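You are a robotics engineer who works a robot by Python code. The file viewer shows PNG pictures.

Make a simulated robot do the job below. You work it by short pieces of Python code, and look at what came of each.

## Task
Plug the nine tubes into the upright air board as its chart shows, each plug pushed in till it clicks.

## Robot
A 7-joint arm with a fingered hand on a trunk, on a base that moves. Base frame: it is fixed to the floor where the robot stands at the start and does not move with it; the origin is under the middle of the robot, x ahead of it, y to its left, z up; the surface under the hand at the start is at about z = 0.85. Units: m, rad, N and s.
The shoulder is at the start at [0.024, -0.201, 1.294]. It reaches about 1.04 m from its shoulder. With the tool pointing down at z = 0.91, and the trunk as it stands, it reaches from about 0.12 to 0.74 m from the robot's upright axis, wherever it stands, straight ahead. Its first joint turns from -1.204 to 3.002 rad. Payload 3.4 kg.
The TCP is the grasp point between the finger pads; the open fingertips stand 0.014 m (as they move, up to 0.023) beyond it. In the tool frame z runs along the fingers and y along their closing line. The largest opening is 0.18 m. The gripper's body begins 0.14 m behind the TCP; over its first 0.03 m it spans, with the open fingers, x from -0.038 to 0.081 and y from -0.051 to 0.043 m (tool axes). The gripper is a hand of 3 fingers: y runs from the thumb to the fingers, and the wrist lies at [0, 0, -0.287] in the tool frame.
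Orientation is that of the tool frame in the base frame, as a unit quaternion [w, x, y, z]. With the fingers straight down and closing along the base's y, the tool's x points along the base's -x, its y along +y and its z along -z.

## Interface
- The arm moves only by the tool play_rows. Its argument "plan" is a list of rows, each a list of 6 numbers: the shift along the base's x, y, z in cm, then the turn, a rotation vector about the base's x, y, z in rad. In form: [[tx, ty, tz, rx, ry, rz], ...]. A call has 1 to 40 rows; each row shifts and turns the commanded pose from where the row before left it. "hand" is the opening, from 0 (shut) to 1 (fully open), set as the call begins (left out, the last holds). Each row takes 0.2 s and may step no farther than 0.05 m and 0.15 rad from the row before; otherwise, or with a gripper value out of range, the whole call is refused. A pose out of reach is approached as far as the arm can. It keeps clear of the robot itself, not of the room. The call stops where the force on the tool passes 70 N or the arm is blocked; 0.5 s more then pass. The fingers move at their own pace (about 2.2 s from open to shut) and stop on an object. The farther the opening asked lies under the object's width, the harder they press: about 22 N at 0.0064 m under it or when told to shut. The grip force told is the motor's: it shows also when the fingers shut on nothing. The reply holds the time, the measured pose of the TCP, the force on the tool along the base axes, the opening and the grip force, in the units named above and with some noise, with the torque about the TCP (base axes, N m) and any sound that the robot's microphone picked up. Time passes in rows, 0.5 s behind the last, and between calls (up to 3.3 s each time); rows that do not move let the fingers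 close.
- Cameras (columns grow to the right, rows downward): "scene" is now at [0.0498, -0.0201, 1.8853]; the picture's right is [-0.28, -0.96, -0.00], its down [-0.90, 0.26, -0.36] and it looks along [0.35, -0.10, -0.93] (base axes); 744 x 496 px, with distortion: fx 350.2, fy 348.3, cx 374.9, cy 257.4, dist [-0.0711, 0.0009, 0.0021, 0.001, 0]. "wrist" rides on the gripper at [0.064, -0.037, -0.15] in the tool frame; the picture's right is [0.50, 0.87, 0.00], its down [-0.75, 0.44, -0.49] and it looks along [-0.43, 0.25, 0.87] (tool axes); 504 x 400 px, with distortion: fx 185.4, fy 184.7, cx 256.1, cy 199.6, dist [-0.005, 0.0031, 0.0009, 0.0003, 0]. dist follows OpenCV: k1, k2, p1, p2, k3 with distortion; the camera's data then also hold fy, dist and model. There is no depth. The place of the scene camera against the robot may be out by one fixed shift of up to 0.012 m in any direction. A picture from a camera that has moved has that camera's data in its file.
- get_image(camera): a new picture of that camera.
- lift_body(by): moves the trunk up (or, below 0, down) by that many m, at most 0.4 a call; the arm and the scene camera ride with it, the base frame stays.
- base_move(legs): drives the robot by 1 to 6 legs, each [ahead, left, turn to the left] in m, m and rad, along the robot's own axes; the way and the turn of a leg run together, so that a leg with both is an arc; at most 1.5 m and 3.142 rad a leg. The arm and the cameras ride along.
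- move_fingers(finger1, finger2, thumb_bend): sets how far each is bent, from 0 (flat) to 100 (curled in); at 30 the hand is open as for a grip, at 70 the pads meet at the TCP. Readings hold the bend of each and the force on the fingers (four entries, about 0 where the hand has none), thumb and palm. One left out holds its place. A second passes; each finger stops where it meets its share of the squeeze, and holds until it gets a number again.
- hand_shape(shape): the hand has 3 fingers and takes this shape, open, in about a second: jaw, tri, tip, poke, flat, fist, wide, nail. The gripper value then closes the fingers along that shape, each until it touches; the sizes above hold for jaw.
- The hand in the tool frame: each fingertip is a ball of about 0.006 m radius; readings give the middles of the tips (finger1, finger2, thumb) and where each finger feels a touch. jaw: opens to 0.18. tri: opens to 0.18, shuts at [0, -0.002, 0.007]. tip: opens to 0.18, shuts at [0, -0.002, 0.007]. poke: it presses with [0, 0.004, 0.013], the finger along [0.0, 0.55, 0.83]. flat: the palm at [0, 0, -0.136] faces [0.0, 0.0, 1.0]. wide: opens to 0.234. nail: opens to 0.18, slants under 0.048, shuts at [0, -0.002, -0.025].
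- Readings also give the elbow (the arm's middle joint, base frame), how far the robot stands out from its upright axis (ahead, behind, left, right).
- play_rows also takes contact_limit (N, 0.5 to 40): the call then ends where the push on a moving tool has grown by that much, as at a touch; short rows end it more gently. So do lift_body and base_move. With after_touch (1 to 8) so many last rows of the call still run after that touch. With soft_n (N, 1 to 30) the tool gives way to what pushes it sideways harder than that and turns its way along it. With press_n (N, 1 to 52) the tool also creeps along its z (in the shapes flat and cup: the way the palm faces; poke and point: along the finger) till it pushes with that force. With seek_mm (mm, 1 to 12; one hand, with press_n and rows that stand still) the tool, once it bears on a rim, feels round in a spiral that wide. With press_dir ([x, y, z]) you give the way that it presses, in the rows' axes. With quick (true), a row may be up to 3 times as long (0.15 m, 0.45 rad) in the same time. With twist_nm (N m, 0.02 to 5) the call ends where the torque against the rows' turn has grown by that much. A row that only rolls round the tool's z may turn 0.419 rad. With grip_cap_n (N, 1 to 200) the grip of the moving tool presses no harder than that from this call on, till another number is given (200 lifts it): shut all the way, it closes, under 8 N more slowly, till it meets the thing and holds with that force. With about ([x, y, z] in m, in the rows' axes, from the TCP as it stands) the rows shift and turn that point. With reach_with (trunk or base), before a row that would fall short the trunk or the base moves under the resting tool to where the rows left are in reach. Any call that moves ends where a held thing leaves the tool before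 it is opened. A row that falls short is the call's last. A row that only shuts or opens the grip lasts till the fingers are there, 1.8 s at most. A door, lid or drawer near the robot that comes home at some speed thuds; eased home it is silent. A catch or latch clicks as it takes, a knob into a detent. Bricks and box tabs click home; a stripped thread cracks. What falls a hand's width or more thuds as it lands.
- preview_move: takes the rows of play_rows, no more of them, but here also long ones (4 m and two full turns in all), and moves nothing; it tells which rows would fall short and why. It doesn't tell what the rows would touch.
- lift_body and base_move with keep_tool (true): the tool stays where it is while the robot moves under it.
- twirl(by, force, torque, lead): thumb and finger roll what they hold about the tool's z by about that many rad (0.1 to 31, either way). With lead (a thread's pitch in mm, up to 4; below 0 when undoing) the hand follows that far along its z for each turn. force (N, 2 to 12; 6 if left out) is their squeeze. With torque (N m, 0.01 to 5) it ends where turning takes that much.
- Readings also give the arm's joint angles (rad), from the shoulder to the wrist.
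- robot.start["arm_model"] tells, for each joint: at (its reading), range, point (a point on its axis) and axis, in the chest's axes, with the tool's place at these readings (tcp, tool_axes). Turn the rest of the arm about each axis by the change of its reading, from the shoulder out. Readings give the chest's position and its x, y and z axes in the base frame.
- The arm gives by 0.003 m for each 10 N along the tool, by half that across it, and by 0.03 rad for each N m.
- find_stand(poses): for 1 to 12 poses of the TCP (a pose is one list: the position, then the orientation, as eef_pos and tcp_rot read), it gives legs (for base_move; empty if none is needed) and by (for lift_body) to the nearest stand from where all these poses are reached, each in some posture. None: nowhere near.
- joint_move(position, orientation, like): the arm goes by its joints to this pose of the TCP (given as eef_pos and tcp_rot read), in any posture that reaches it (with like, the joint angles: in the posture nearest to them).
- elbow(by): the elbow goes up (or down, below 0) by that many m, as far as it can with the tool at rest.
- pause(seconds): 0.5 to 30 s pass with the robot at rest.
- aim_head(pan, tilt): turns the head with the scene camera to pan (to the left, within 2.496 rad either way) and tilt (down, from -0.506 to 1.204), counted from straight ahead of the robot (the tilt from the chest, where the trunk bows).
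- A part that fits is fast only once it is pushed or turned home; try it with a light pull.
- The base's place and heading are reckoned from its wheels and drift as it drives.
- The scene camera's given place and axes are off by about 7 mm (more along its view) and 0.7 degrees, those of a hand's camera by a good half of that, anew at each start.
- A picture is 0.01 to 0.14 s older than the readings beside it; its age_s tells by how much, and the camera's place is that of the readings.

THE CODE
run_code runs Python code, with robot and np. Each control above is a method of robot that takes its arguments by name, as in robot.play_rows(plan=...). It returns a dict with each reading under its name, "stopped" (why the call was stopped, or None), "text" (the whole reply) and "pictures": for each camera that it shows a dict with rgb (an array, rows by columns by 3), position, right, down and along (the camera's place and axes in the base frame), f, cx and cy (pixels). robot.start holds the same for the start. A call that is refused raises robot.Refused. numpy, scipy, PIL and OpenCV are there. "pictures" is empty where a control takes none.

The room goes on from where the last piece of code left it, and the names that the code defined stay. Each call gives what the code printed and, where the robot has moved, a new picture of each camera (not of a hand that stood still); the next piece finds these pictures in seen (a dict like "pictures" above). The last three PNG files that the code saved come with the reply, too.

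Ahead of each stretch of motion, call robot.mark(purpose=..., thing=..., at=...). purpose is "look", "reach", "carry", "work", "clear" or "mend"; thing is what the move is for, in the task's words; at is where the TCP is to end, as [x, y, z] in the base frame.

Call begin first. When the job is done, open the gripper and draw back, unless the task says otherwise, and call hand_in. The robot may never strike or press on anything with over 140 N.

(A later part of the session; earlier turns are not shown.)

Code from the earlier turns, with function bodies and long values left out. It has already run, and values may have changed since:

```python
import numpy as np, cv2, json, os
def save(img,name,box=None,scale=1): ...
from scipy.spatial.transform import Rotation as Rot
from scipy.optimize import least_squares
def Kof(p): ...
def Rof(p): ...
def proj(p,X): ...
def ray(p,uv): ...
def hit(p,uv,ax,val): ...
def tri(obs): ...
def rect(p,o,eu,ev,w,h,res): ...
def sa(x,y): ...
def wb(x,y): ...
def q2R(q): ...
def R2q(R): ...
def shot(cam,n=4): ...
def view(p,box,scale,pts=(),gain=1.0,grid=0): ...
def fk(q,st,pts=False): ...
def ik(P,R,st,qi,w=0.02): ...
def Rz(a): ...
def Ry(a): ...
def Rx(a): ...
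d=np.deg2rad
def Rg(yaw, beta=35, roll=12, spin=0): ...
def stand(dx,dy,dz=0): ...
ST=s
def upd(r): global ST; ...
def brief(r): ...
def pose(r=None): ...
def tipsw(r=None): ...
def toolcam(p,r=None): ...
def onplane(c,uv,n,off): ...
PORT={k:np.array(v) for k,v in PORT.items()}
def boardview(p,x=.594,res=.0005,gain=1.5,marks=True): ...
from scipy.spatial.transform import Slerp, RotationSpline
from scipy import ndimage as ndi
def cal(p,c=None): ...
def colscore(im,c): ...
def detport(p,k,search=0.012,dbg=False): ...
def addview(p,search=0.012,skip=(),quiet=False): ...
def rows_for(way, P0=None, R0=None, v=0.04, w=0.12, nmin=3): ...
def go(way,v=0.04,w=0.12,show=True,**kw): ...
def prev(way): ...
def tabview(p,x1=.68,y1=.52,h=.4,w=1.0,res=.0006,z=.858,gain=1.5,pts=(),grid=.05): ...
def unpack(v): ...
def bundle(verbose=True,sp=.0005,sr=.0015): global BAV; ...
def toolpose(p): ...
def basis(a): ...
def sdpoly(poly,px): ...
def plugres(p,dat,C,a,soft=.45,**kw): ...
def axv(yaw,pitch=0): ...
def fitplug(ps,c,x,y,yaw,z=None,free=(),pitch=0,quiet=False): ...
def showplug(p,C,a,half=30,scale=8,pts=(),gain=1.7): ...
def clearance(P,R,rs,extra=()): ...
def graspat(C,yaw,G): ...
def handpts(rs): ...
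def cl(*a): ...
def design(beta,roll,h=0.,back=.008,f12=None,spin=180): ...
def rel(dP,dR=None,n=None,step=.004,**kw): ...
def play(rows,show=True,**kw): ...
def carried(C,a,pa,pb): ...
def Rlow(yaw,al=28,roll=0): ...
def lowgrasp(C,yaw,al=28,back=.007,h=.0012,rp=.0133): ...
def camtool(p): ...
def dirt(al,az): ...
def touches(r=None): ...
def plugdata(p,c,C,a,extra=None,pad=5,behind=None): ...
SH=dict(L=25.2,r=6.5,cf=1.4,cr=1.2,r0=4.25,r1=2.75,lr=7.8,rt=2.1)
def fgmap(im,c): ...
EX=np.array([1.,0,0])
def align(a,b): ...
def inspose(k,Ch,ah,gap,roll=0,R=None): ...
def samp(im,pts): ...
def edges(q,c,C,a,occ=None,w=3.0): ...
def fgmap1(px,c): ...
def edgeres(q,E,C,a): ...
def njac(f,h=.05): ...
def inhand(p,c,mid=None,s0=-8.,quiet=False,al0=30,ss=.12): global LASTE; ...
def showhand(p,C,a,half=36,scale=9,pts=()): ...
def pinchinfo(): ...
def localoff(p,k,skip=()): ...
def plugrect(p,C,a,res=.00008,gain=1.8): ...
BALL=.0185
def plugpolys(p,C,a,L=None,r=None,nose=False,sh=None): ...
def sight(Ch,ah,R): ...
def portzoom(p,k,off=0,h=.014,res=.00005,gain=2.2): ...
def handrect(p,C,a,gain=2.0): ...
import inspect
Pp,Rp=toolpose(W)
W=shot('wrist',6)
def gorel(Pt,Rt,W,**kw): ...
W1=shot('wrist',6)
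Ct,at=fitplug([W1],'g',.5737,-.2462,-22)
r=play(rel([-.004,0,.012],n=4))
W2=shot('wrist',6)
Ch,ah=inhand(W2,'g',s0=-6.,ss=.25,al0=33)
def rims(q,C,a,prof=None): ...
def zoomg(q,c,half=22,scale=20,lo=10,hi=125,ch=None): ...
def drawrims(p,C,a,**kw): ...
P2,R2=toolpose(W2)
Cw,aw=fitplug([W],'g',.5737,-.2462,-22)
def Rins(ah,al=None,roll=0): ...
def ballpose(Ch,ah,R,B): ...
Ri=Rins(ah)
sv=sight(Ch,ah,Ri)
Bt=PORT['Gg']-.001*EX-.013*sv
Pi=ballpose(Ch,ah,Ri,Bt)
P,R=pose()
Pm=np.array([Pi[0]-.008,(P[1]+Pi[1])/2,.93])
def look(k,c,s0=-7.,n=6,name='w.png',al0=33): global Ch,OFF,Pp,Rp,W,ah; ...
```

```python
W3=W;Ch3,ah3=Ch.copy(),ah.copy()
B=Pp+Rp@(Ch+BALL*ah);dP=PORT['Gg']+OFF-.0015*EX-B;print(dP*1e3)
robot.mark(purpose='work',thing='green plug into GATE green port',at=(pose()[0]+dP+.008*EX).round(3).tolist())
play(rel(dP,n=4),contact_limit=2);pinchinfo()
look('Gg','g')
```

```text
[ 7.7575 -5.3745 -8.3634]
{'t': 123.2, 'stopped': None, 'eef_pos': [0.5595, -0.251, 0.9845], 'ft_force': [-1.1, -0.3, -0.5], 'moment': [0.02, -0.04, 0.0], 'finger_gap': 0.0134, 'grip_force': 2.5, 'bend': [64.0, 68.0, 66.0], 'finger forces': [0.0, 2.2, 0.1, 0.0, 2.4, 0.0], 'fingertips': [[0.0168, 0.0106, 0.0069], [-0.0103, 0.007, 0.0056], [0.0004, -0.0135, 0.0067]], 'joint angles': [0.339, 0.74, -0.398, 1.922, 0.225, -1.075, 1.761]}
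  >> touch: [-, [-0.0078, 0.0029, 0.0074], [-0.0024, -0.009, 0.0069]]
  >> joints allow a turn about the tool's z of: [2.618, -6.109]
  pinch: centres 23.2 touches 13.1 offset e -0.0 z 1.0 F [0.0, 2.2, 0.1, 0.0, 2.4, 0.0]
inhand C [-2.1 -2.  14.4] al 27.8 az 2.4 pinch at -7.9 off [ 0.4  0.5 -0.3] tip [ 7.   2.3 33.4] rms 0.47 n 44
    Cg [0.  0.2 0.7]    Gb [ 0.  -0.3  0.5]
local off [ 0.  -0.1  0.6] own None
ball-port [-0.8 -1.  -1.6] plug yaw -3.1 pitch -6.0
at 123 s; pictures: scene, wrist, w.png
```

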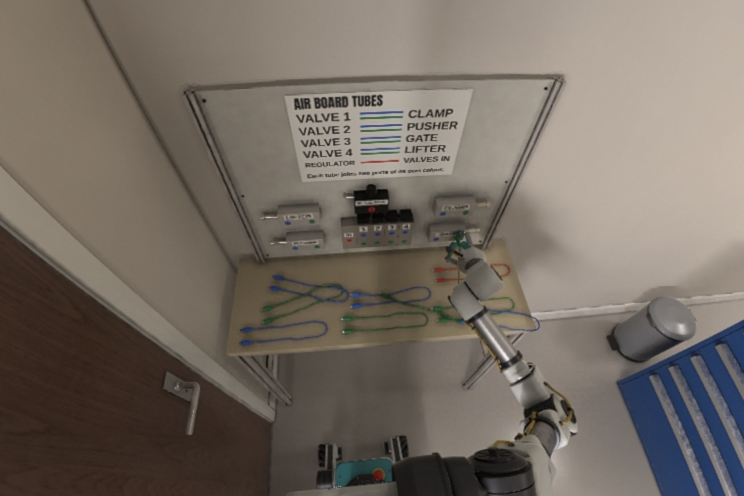

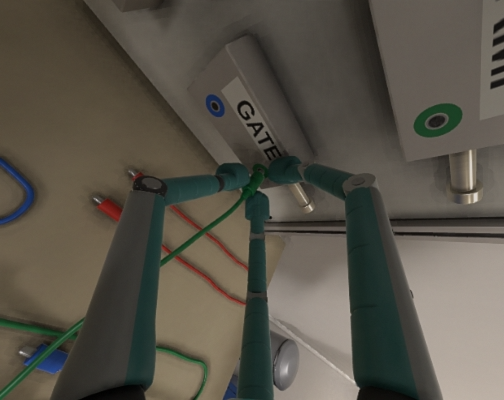

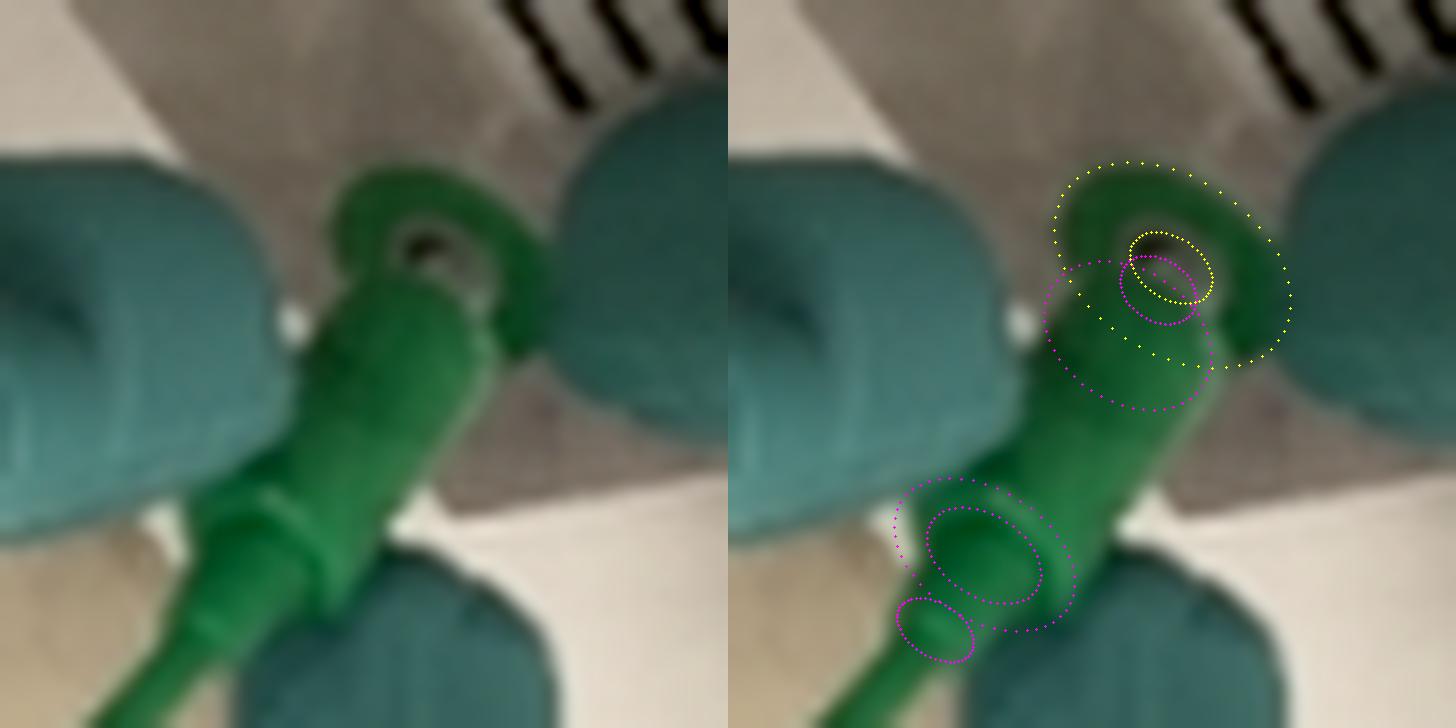

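```python
def strip(ws,c=(254,182),half=22,scale=14,lo=5,hi=140,ch=None,grid=True):
    out=[]
    for w in ws:
        im,f=zoomg(w,c,half,scale,lo,hi,ch)
        if grid:
            for gx in range(c[0]-half+2,c[0]+half,5):
                for gy in range(c[1]-half+2,c[1]+half,5):
                    p=f([gx,gy]);cv2.circle(im,(int(p[0]),int(p[1])),1,(255,0,255),-1)
        out.append(im)
    return np.hstack(out)
W4=W
save(strip([W2,W3,W4]),'w.png')
```

```text
at 123 s; pictures: w.png
```

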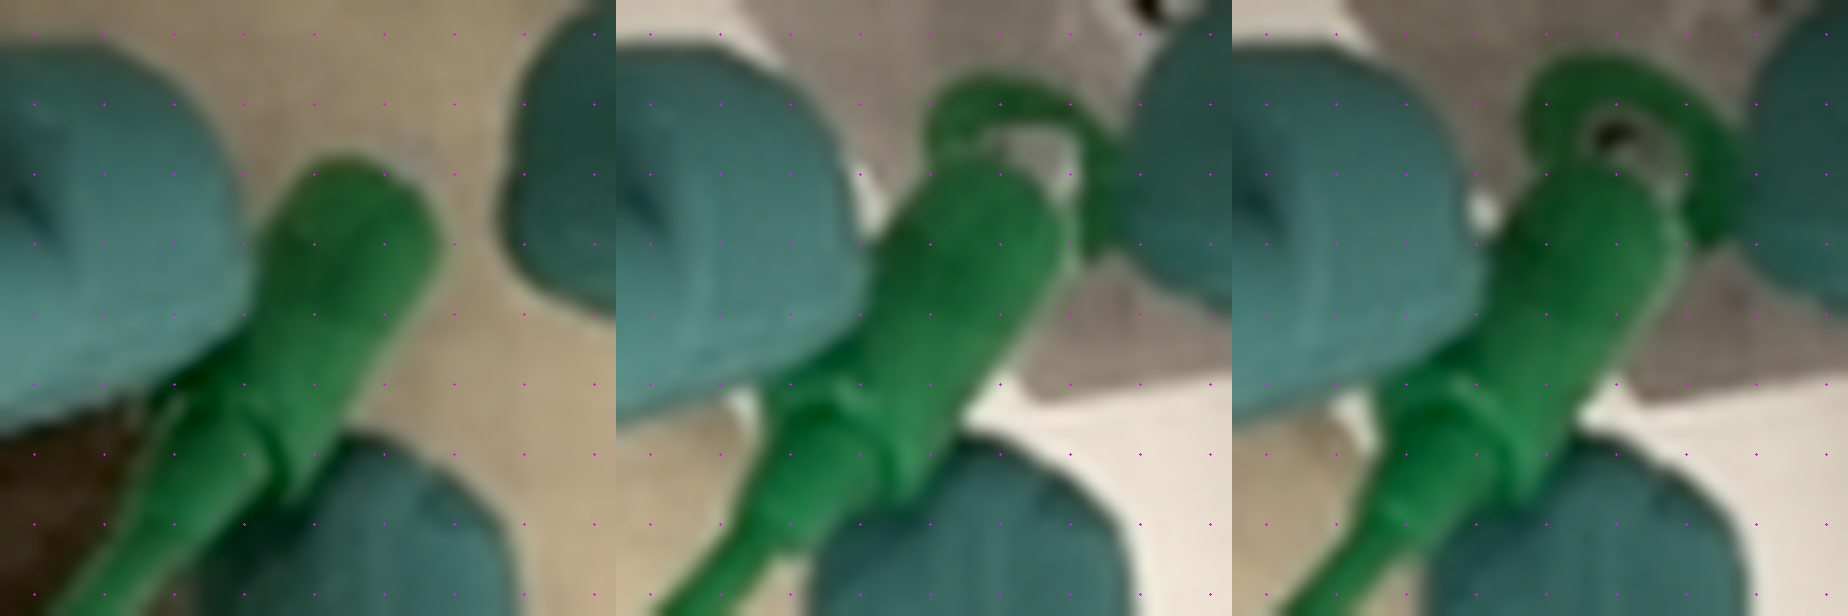

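```python
ChA=np.array([-2.0,-2.3,12.6])/1e3;ahA=dirt(33.5,5.5)
def portfit(W,k,OFF=np.zeros(3),dbg=False):
    # fit centre of partly hidden colour ring from its outer edge against the grey face
    p=cal(W);X=PORT[k]+OFF;res=.0002;h=.02
    a=rect(p,X+[0,h,h],[0,-1,0],[0,0,-1],2*h,2*h,res).astype(float)
    c=np.array([h/res,h/res]);ang=np.linspace(0,2*np.pi,72,endpoint=False);rad=np.arange(.0065,.0131,.0002)/res
    for it in range(2):
        pr=np.stack([ndi.map_coordinates(a[...,i],[c[1]+np.outer(np.sin(ang),rad),c[0]+np.outer(np.cos(ang),rad)],order=1) for i in range(3)],-1)
        pts=[]
        for j in range(72):
            Fg=pr[j,:4].mean(0);Bg=pr[j,-4:].mean(0)
            if fgmap1(Fg,k[1])<.55 or np.ptp(Bg)/Bg.mean()>.33 or Bg[1]>Bg[0]*1.03: continue
            al=np.clip((pr[j]-Bg)@(Fg-Bg)/((Fg-Bg)@(Fg-Bg)),-.1,1.1)
            pts.append(c+(rad[0]-.5+al.sum())*np.array([np.cos(ang[j]),np.sin(ang[j])]))
        if len(pts)<10: return None
        pts=np.array(pts)
        o=least_squares(lambda v:np.r_[np.hypot(*(pts-v[:2]).T)-v[2],(v[2]-.0093/res)*5],[*c,.0093/res],loss='soft_l1',f_scale=1.);c=o.x[:2]
    if dbg: print('portfit n',len(pts),'r %.2f rms %.2f'%(o.x[2]*res*1e3,np.sqrt(np.mean(o.fun**2))*res*1e3))
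    return OFF+np.array([0,h-c[0]*res,h-c[1]*res])
for w in (W3,W4):
    Pp,Rp=toolpose(w);o=localoff(w,'Gg');o2=portfit(w,'Gg',o,True)
    B=Pp+Rp@(ChA+BALL*ahA);print('off',(o*1e3).round(1),None if o2 is None else (o2*1e3).round(1),'ball-port',((B-PORT['Gg']-o)*1e3).round(1))
q=cal(W4)
print(proj(q,B),proj(q,PORT['Gg']+o),[ (proj(q,B+.001*e)-proj(q,B)).round(2) for e in np.eye(3)])
```

```text
Cg [ 0.  -1.   0.8]    Gb [ 0.  -0.7  0.2]
portfit n 34 r 9.43 rms 0.39
off [ 0.  -0.8  0.4] [ 0.  -0.9  0.2] ball-port [-10.9   6.8   9.3]
    Cg [0.  0.2 0.7]    Gb [ 0.  -0.3  0.5]
portfit n 36 r 9.32 rms 0.31
off [ 0.  -0.1  0.6] [ 0.  -0.1  0.5] ball-port [-2.2  0.5  1.3]
[259.8837 171.4309] [260.158  170.6853] [array([ 0.41, -0.62]), array([-0.53, -0.75]), array([ 0.73, -0.2 ])]
at 123 s; pictures: none, as the robot has not moved
```

```python
r=play(rel([.001,-.0002,-.0013],n=1)+rel([.0035,0,0],n=3)+[[0]*6]*3,contact_limit=2);pinchinfo()
W5=shot('wrist',6)
def rep(w,k,Ch,ah):
    Pp,Rp=toolpose(w);o=localoff(w,k);o2=portfit(w,k,o,True)
    B=Pp+Rp@(Ch+BALL*ah);print('off',(o*1e3).round(1),None if o2 is None else (o2*1e3).round(1),'ball-port',((B-PORT[k]-o)*1e3).round(1))
rep(W5,'Gg',ChA,ahA)
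save(strip([W4,W5],scale=18),'w.png')
```

```text
{'t': 124.6, 'stopped': "stopped in row 4: the force on the tool changed by as much as was asked; the commanded pose now lies on the row's line, as far along as the tool got", 'eef_pos': [0.5619, -0.2493, 0.9849], 'ft_force': [-0.2, 0.4, 0.5], 'moment': [-0.04, 0.0, 0.01], 'finger_gap': 0.0137, 'grip_force': 2.0, 'bend': [64.0, 68.0, 66.0], 'finger forces': [0.0, 2.4, 0.1, 0.1, 2.6, 0.0], 'fingertips': [[0.0168, 0.0106, 0.0069], [-0.0103, 0.007, 0.0056], [0.0004, -0.0135, 0.0067]], 'joint angles': [0.342, 0.735, -0.398, 1.915, 0.225, -1.072, 1.758]}
  >> touch: [-, [-0.0073, 0.0028, 0.0064], [-0.0018, -0.009, 0.0077]]
  >> joints allow a turn about the tool's z of: [2.618, -6.109]
  >> stopped in row 4: the force on the tool changed by as much as was asked; the commanded pose now lies on the row's line, as far along as the tool got
  pinch: centres 23.2 touches 13.1 offset e 0.4 z 0.9 F [0.0, 2.4, 0.1, 0.1, 2.6, 0.0]
    Cg [0.  0.  0.3]    Gb [ 0.  -0.3  0.4]
portfit n 37 r 9.29 rms 0.30
off [ 0.  -0.2  0.3] [ 0.  -0.   0.1] ball-port [-0.5  0.6 -0.2]
at 125 s; pictures: scene, wrist, w.png
```

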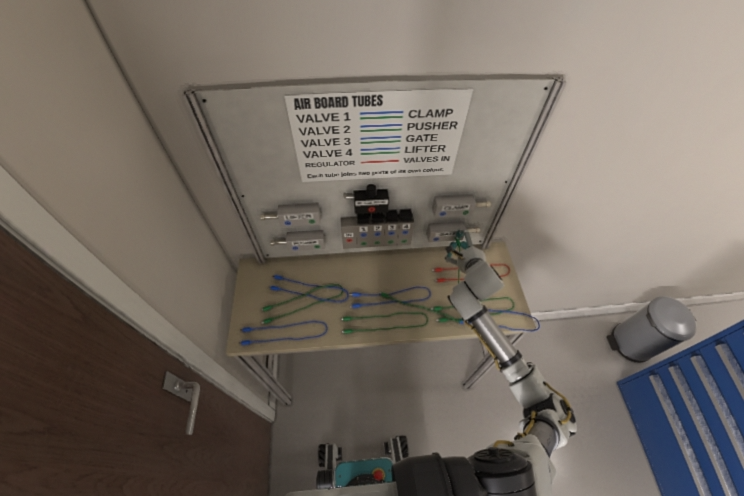

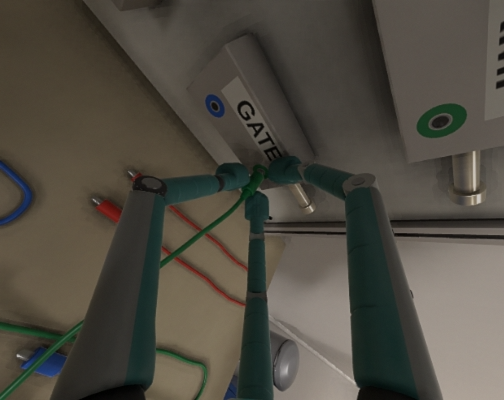

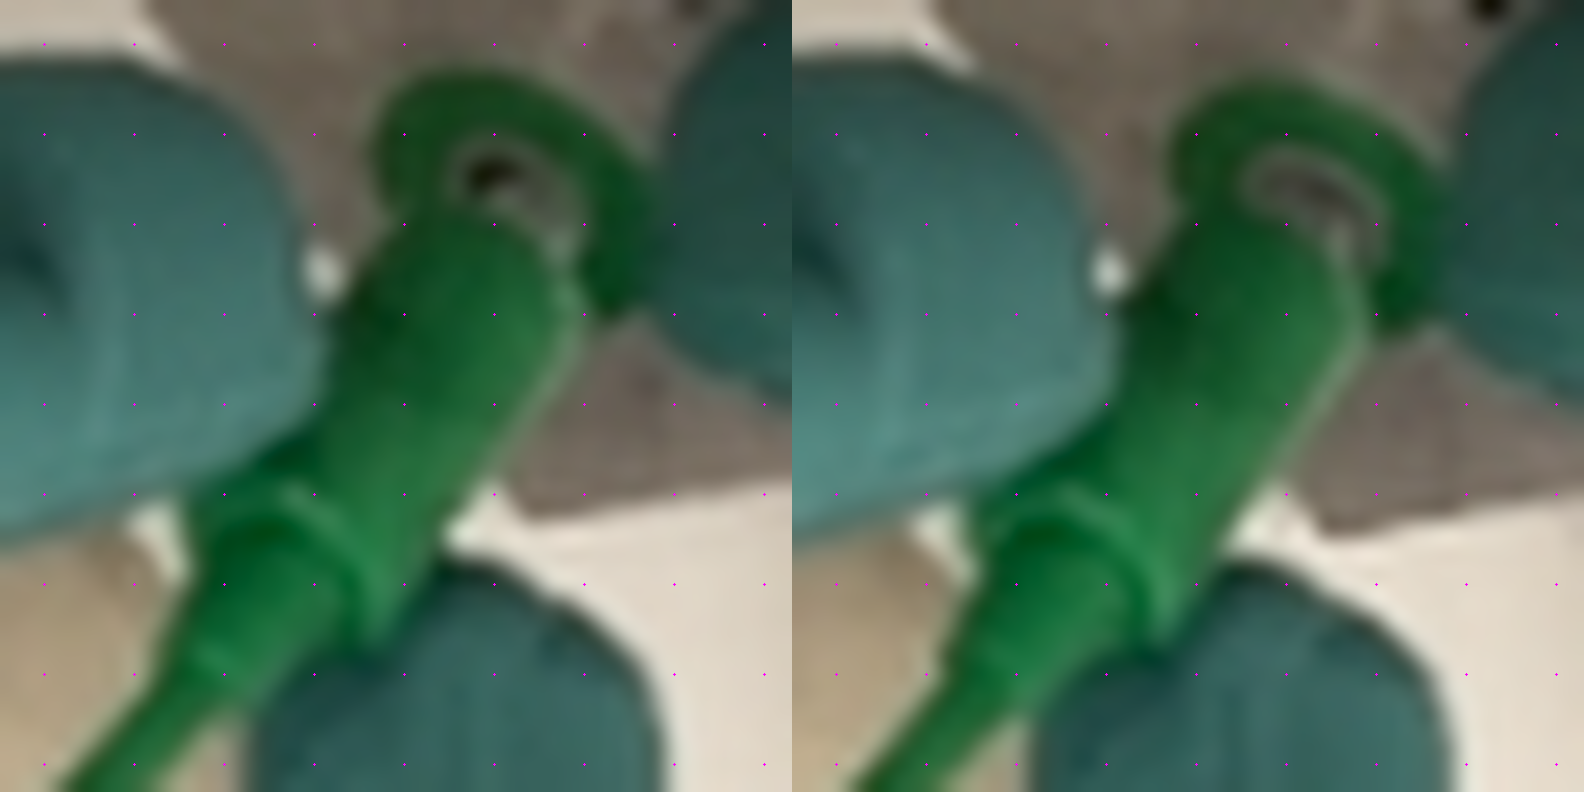

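```python
r=play(rel([.002,0,0],n=2)+[[0]*6]*4);pinchinfo()
W6=shot('wrist',6)
rep(W6,'Gg',ChA,ahA)
save(strip([W5,W6],scale=18),'w.png')
```

```text
{'t': 125.9, 'stopped': None, 'eef_pos': [0.5612, -0.2496, 0.9846], 'ft_force': [-2.1, 0.5, -1.1], 'moment': [-0.02, 0.06, 0.0], 'finger_gap': 0.0137, 'grip_force': 2.8, 'bend': [64.0, 68.0, 66.0], 'finger forces': [0.0, 2.6, 0.1, 0.0, 2.7, 0.0], 'fingertips': [[0.0168, 0.0106, 0.0069], [-0.0103, 0.007, 0.0056], [0.0004, -0.0135, 0.0067]], 'joint angles': [0.347, 0.733, -0.401, 1.911, 0.225, -1.073, 1.756]}
  >> mean force: [-2.94, 0.48, -0.4]
  >> touch: [-, [-0.0072, 0.0017, 0.0066], [-0.002, -0.0086, 0.0073]]
  >> joints allow a turn about the tool's z of: [2.618, -6.109]
  pinch: centres 23.2 touches 11.6 offset e 0.2 z 0.8 F [0.0, 2.6, 0.1, 0.0, 2.7, 0.0]
    Cg [0.  0.4 0.7]    Gb [ 0.  -0.2  1.8]
portfit n 38 r 9.30 rms 0.32
off [ 0.  -0.1  1.4] [0.  0.4 1.6] ball-port [ 1.3  1.1 -0.9]
at 126 s; pictures: scene, wrist, w.png
```

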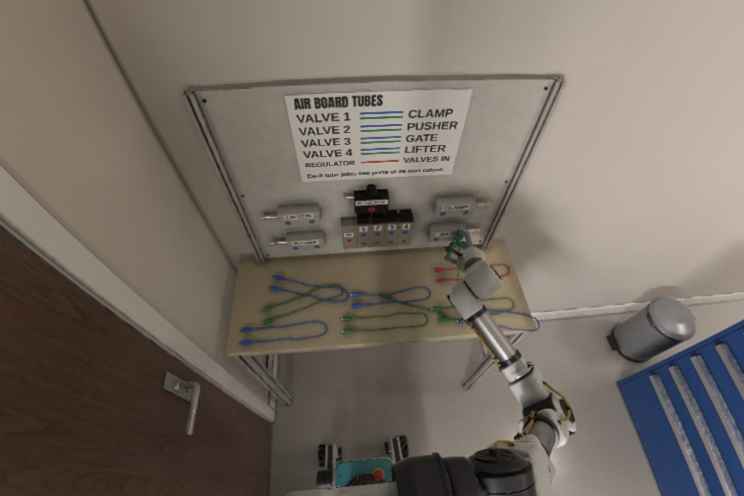

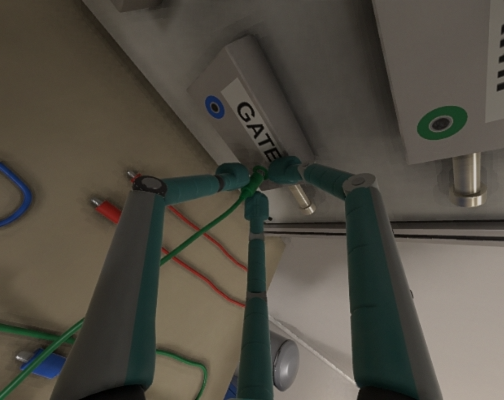

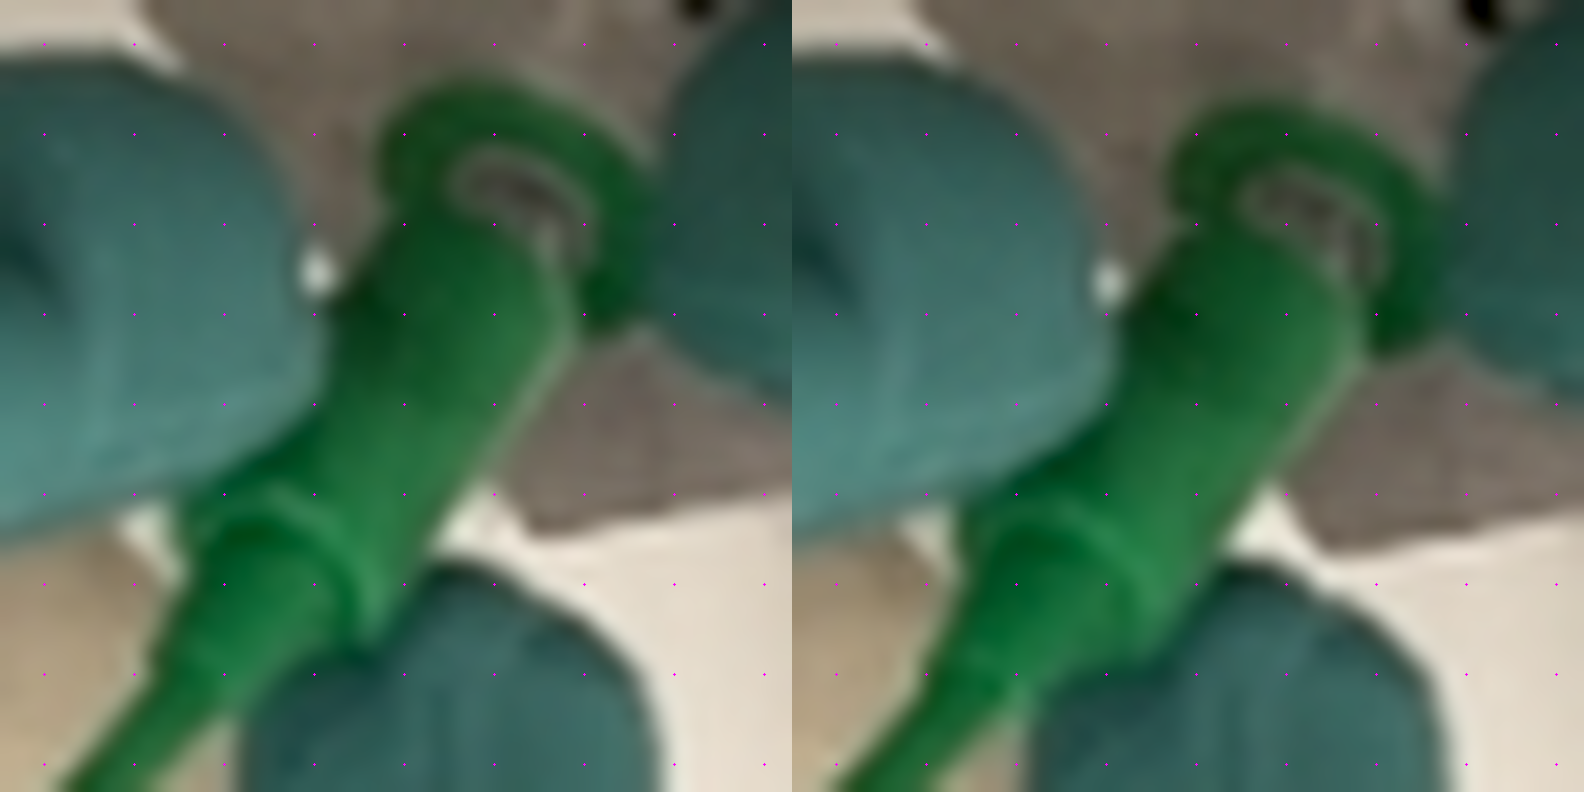

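```python
def pivotrows(ang,n):
    P,R=pose();t=touches();f=np.array(ST['fingertips']);m=R@((t[1]+t[2])/2)
    ax=R@(f[2]-f[1]);ax/=np.linalg.norm(ax)
    return m,ax,rel([0,0,0],ax*d(-ang),n=n)
m,ax,rows=pivotrows(12,6);print(m,ax)
print(robot.preview_move(plan=rel([0,0,0],ax*d(-30),n=5))['text'])
r=play(rows+[[0]*6]*2,about=m.tolist());pinchinfo()
W7=shot('wrist',6)
save(strip([W6,W7],scale=18),'w.png')
```

```text
[ 0.0026  0.0004 -0.0086] [ 0.1105  0.9918 -0.0635]
every row is in reach
fingertips at the last pose, as now bent (base frame): [[0.571, -0.25, 1.003], [0.568, -0.261, 0.978], [0.57, -0.239, 0.977]]
{'t': 128.5, 'stopped': None, 'eef_pos': [0.561, -0.2505, 0.9834], 'ft_force': [-2.6, 0.3, -0.8], 'moment': [0.03, 0.03, 0.01], 'finger_gap': 0.0137, 'grip_force': 2.1, 'bend': [64.0, 68.0, 66.0], 'finger forces': [0.1, 2.5, 0.0, 0.0, 2.8, 0.0], 'fingertips': [[0.0168, 0.0106, 0.0069], [-0.0103, 0.007, 0.0056], [0.0004, -0.0135, 0.0067]], 'joint angles': [0.192, 0.651, -0.318, 1.88, -0.033, -0.805, 1.806]}
  >> mean force: [-1.96, 0.13, -0.35]
  >> touch: [-, [-0.0079, 0.0022, 0.0062], [-0.0019, -0.0094, 0.0068]]
  >> joints allow a turn about the tool's z of: [2.618, -6.283]
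  pinch: centres 23.2 touches 13.1 offset e -0.1 z 0.3 F [0.1, 2.5, 0.0, 0.0, 2.8, 0.0]
at 129 s; pictures: scene, wrist, w.png
```

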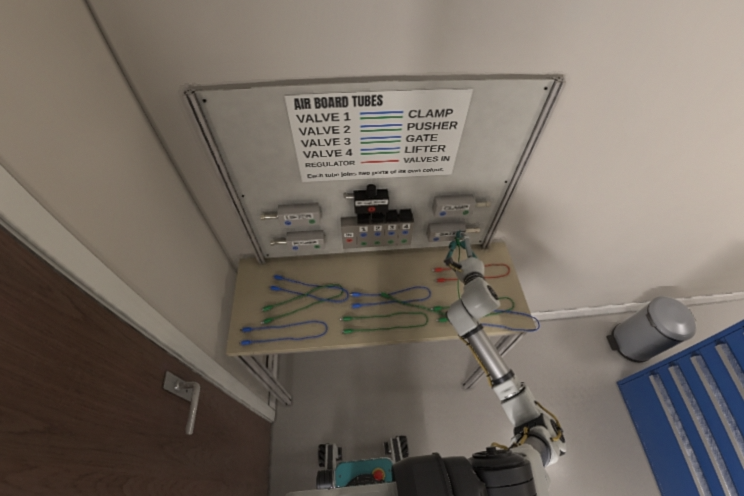

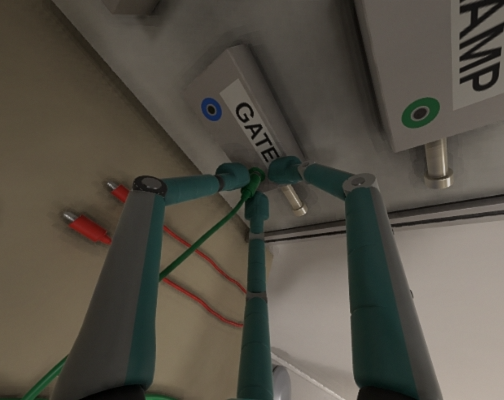

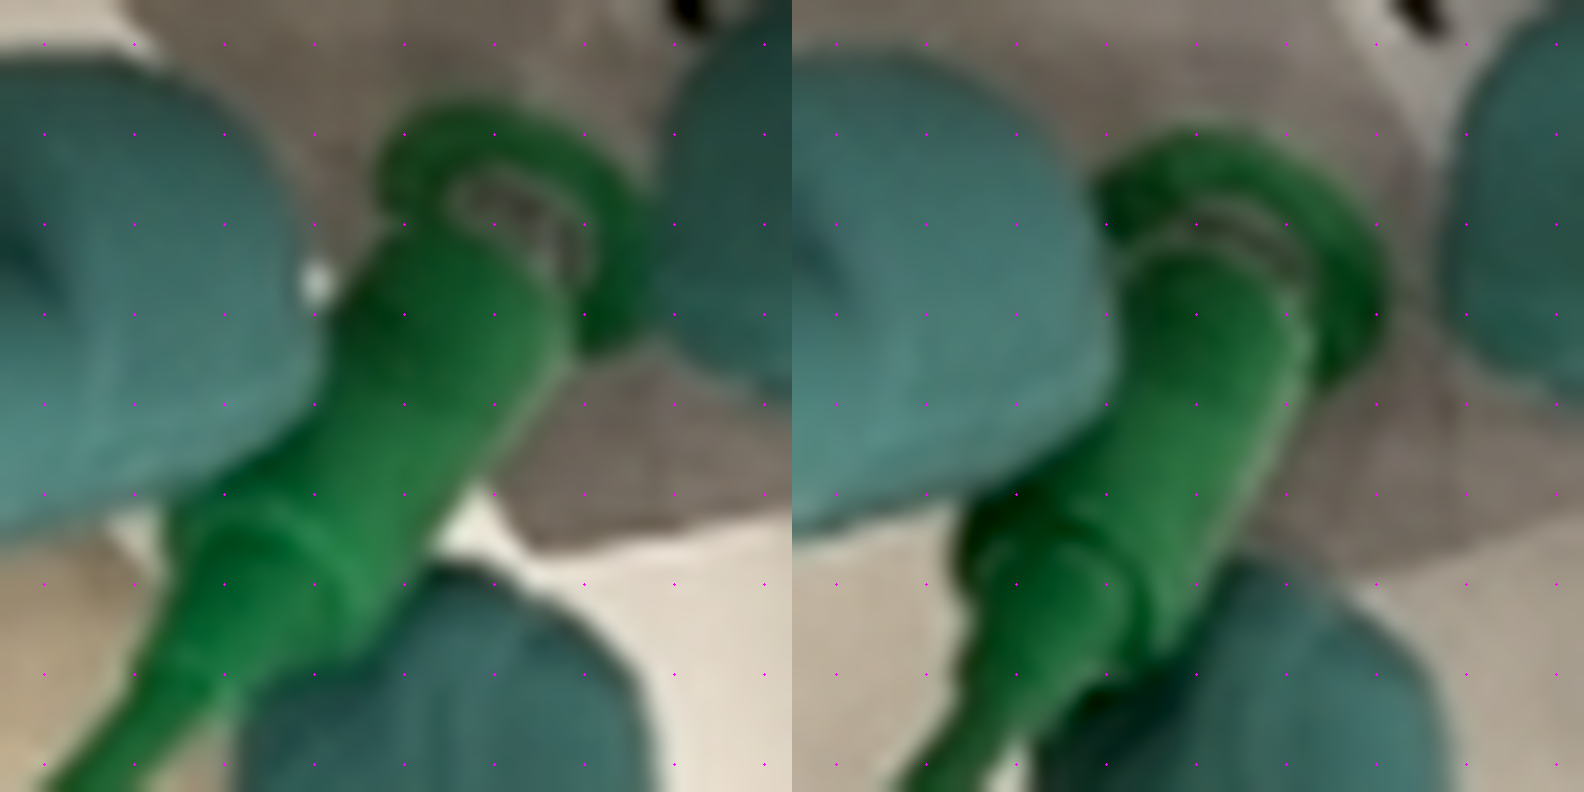

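```python
def strut(w,k,st=None):
    Pp,Rp=toolpose(w);o=localoff(w,k);o2=portfit(w,k,o,True)
    f=np.array((st or ST)['fingertips']);m=Pp+Rp@((f[1]+f[2])/2);t=touches(st)
    oo=o if o2 is None else (o+o2)/2
    v=PORT[k]+oo-m
    print('off',(o*1e3).round(1),None if o2 is None else (o2*1e3).round(1),'port - pinch',(v*1e3).round(1),'hand alpha %.1f'%np.rad2deg(-np.arcsin(Rp[2,2])),'pinch axis',(Rp@(f[2]-f[1])/np.linalg.norm(f[2]-f[1])).round(2))
    return v
strut(W7,'Gg')
# nose length from the red plugs seen from the side
for xy in [(.496,-.195)]:
    Cr,ar=fitplug([W7],'r',*xy,91)
    im=plugrect(W7,Cr,ar)
save(im,'r.png')
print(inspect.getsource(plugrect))
```

```text
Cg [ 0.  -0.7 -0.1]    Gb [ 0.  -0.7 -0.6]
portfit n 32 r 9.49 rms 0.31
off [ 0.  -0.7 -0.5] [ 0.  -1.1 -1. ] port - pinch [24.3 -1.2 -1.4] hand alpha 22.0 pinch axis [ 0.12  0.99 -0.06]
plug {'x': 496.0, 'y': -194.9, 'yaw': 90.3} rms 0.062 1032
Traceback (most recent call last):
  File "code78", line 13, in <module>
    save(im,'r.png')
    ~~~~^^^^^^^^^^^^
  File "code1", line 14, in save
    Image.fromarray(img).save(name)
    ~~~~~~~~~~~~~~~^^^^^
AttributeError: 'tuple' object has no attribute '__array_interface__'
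at 129 s; pictures: none, as the robot has not moved
```

```python
o=plugrect(W7,Cr,ar);save(o[0],'r.png')
save(drawrims(W7,Cr,ar,half=34,scale=14),'w.png')
```

```text
at 129 s; pictures: r.png, w.png
```

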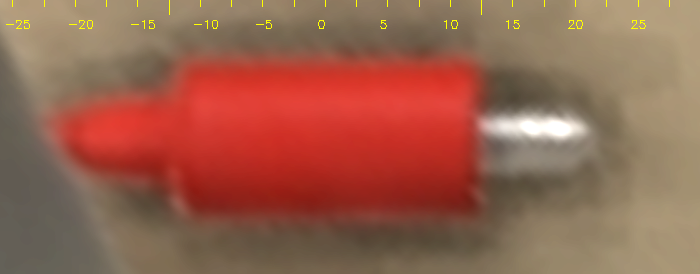

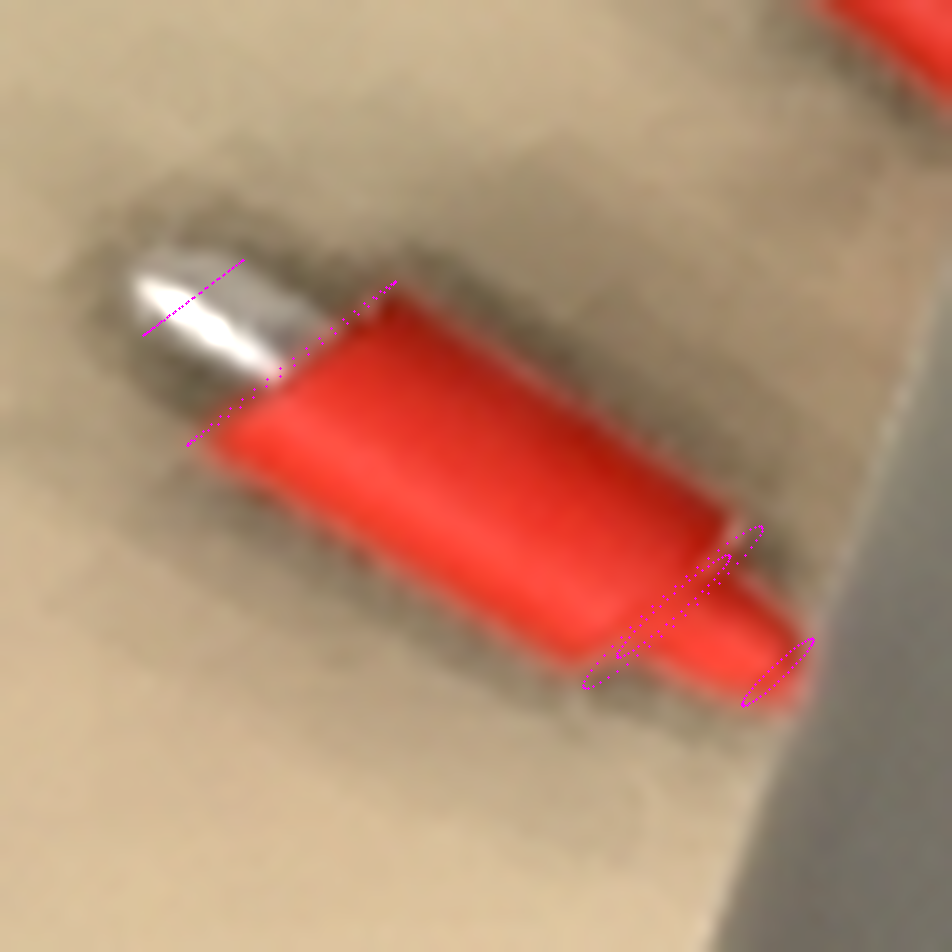

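```python
m,ax,rows=pivotrows(11,5)
r=play(rows,about=m.tolist(),grip_cap_n=9);pinchinfo()
r=upd(robot.move_fingers(finger2=70,thumb_bend=67));brief(r);pinchinfo()
W8=shot('wrist',6);strut(W8,'Gg')
save(strip([W7,W8],scale=18),'w.png')
```

```text
{'t': 130.0, 'stopped': None, 'eef_pos': [0.5594, -0.2495, 0.9813], 'ft_force': [-1.6, 0.1, -1.2], 'moment': [-0.02, 0.02, 0.03], 'finger_gap': 0.0137, 'grip_force': 2.5, 'bend': [64.0, 68.0, 66.0], 'finger forces': [0.0, 2.4, 0.1, 0.0, 2.5, 0.1], 'fingertips': [[0.0168, 0.0106, 0.0069], [-0.0103, 0.007, 0.0056], [0.0004, -0.0135, 0.0067]], 'joint angles': [0.087, 0.508, -0.206, 1.787, -0.293, -0.508, 1.854]}
  >> touch: [-, [-0.0084, 0.0015, 0.0056], [-0.0028, -0.0096, 0.0069]]
  >> joints allow a turn about the tool's z of: [2.793, -6.283]
  pinch: centres 23.2 touches 12.5 offset e -1.0 z 0.1 F [0.0, 2.4, 0.1, 0.0, 2.5, 0.1]
{'t': 131.0, 'stopped': None, 'eef_pos': [0.5591, -0.2498, 0.9812], 'ft_force': [-2.3, -0.1, 0.6], 'moment': [0.0, 0.0, 0.03], 'finger_gap': 0.0138, 'grip_force': 3.5, 'bend': [64.0, 67.0, 68.0], 'finger forces': [0.0, 3.6, 0.0, 0.1, 3.1, 0.0], 'fingertips': [[0.0168, 0.0106, 0.0069], [-0.0104, 0.0051, 0.0087], [0.0, -0.0125, 0.0082]], 'joint angles': [0.086, 0.506, -0.202, 1.785, -0.297, -0.506, 1.854]}
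  >> mean force: [-1.86, 0.08, -0.37]
  >> touch: [-, [-0.0094, 0.0027, 0.0089], [-0.0025, -0.0104, 0.0079]]
  pinch: centres 20.4 touches 14.8 offset e -0.7 z -0.0 F [0.0, 3.6, 0.0, 0.1, 3.1, 0.0]
    Cg [ 0.  -0.9  0.5]    Gb [ 0.  -0.8 -0.6]
portfit n 36 r 9.41 rms 0.35
off [ 0.  -0.8 -0.3] [ 0.  -1.5 -0.8] port - pinch [23.  -1.   0.2] hand alpha 11.0 pinch axis [0.06 1.   0.01]
at 131 s; pictures: scene, wrist, w.png
```

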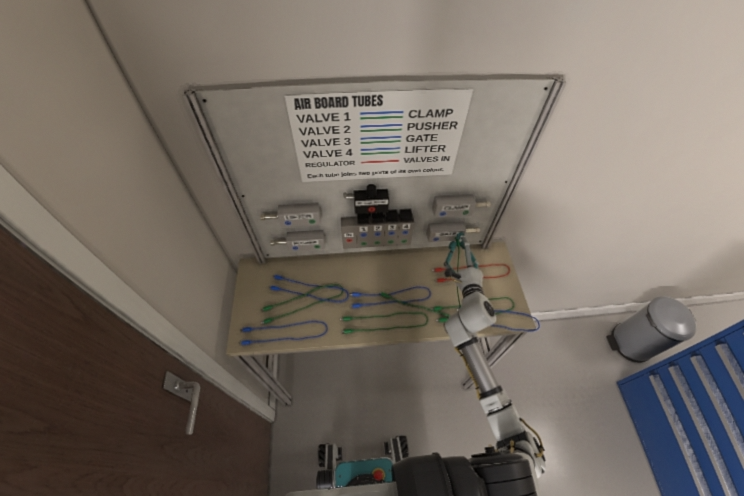

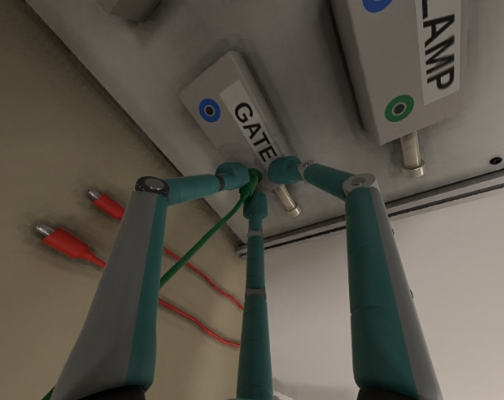

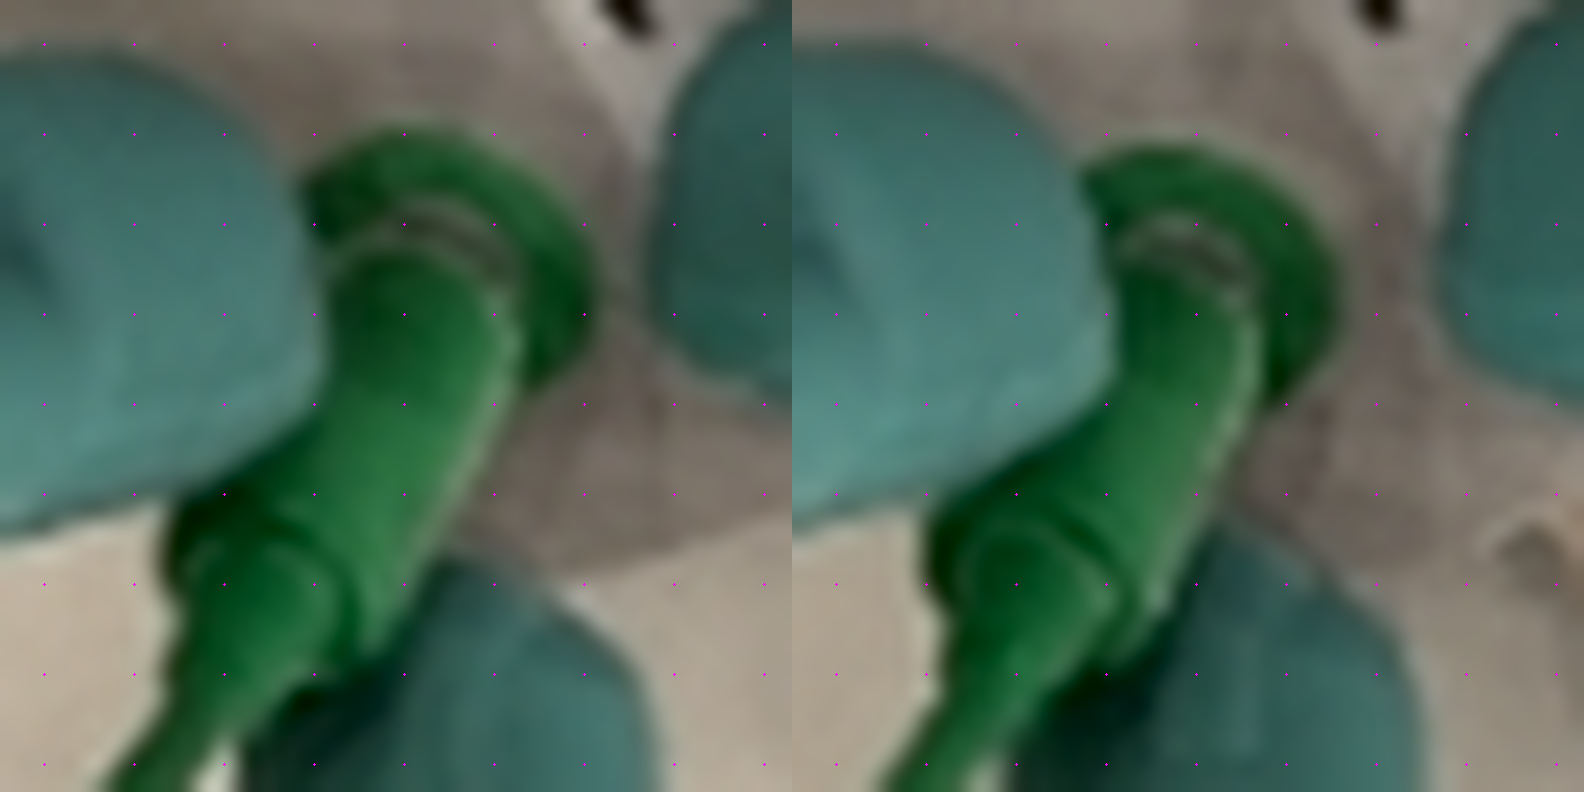

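```python
r=play(rel([.002,0,-.0002],n=2)+[[0]*6]*3);pinchinfo()
W9=shot('wrist',6);strut(W9,'Gg')
save(strip([W8,W9],scale=18),'w.png')
```

```text
{'t': 132.0, 'stopped': None, 'eef_pos': [0.5605, -0.2506, 0.9819], 'ft_force': [-4.5, 0.6, 0.5], 'moment': [0.01, 0.05, -0.01], 'finger_gap': 0.0137, 'grip_force': 3.3, 'bend': [64.0, 67.0, 68.0], 'finger forces': [0.0, 3.7, 0.1, 0.0, 3.2, 0.1], 'fingertips': [[0.0168, 0.0106, 0.0069], [-0.0104, 0.0051, 0.0087], [0.0, -0.0125, 0.0082]], 'joint angles': [0.091, 0.506, -0.204, 1.78, -0.293, -0.504, 1.852]}
  >> mean force: [-3.56, -0.04, -0.36]
  >> touch: [-, [-0.0092, 0.002, 0.0093], [-0.0028, -0.0107, 0.008]]
  >> joints allow a turn about the tool's z of: [2.793, -6.283]
  pinch: centres 20.4 touches 14.3 offset e -1.0 z 0.2 F [0.0, 3.7, 0.1, 0.0, 3.2, 0.1]
    Cg [ 0.   0.1 -0.4]    Gb [ 0.  -0.4 -0.9]
portfit n 34 r 9.37 rms 0.27
off [ 0.  -0.2 -0.8] [ 0.  -0.6 -0.9] port - pinch [20.8 -0.6  0.3] hand alpha 11.0 pinch axis [0.06 1.   0.  ]
at 132 s; pictures: scene, wrist, w.png
```

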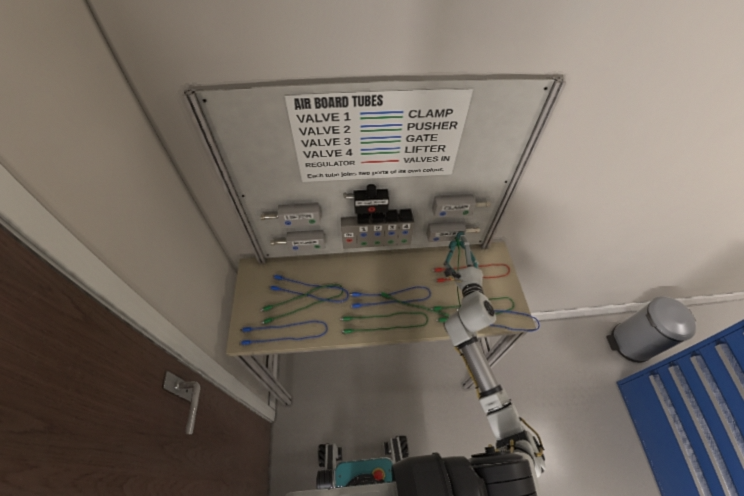

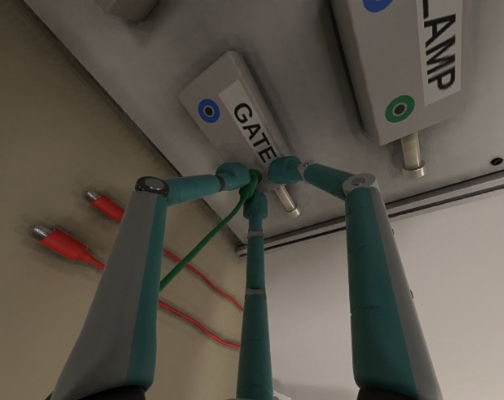

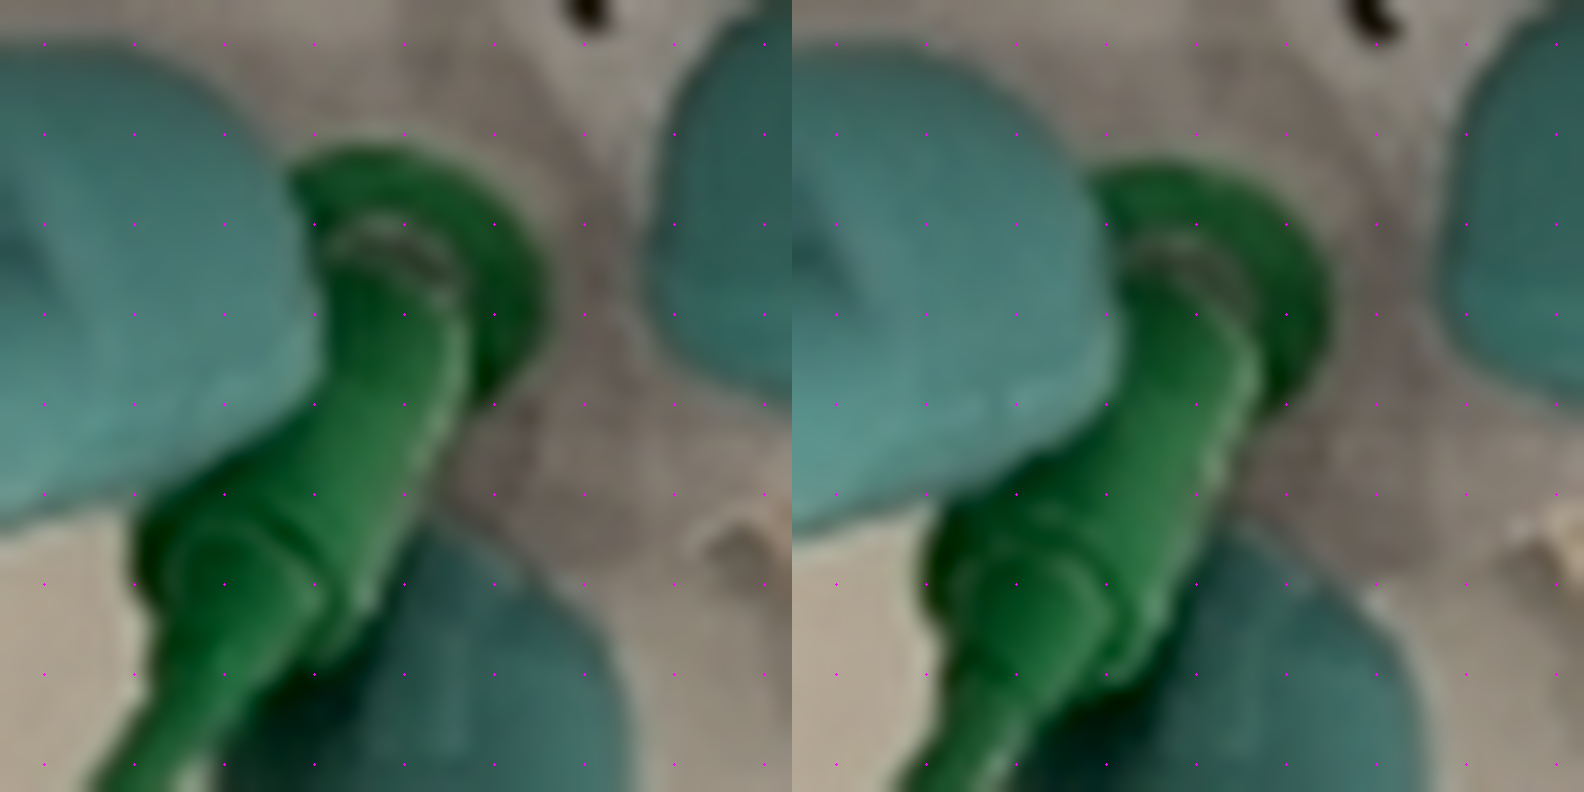

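```python
r=play(rel([0,.0012,-.0008],n=1),grip_cap_n=14,show=False)
r=upd(robot.move_fingers(finger2=70,thumb_bend=69));brief(r);pinchinfo()
W10=shot('wrist',6);strut(W10,'Gg')
save(strip([W9,W10],scale=18),'w.png')
```

```text
{'t': 135.2, 'stopped': None, 'eef_pos': [0.5632, -0.248, 0.9819], 'ft_force': [-0.1, 0.3, 0.2], 'moment': [0.02, 0.01, 0.02], 'finger_gap': 0.0106, 'grip_force': 0.0, 'bend': [64.0, 70.0, 69.0], 'finger forces': [0.0, 0.1, 0.1, 0.0, 0.0, 0.1], 'fingertips': [[0.0168, 0.0106, 0.0069], [-0.0045, 0.0029, 0.0071], [0.0003, -0.0089, 0.0075]], 'joint angles': [0.093, 0.499, -0.204, 1.778, -0.298, -0.503, 1.85]}
  >> mean force: [0.03, 0.17, 0.06]
  >> heard: thud
no pinch
    Cg [ 0.   0.7 -0.1]    Gb [ 0.   0.3 -0.5]
portfit n 31 r 9.31 rms 0.25
off [ 0.   0.4 -0.4] [ 0.   0.3 -0.4] port - pinch [19.8 -3.3 -2.1] hand alpha 10.9 pinch axis [ 0.08  0.99 -0.15]
at 135 s; pictures: scene, wrist, w.png
```

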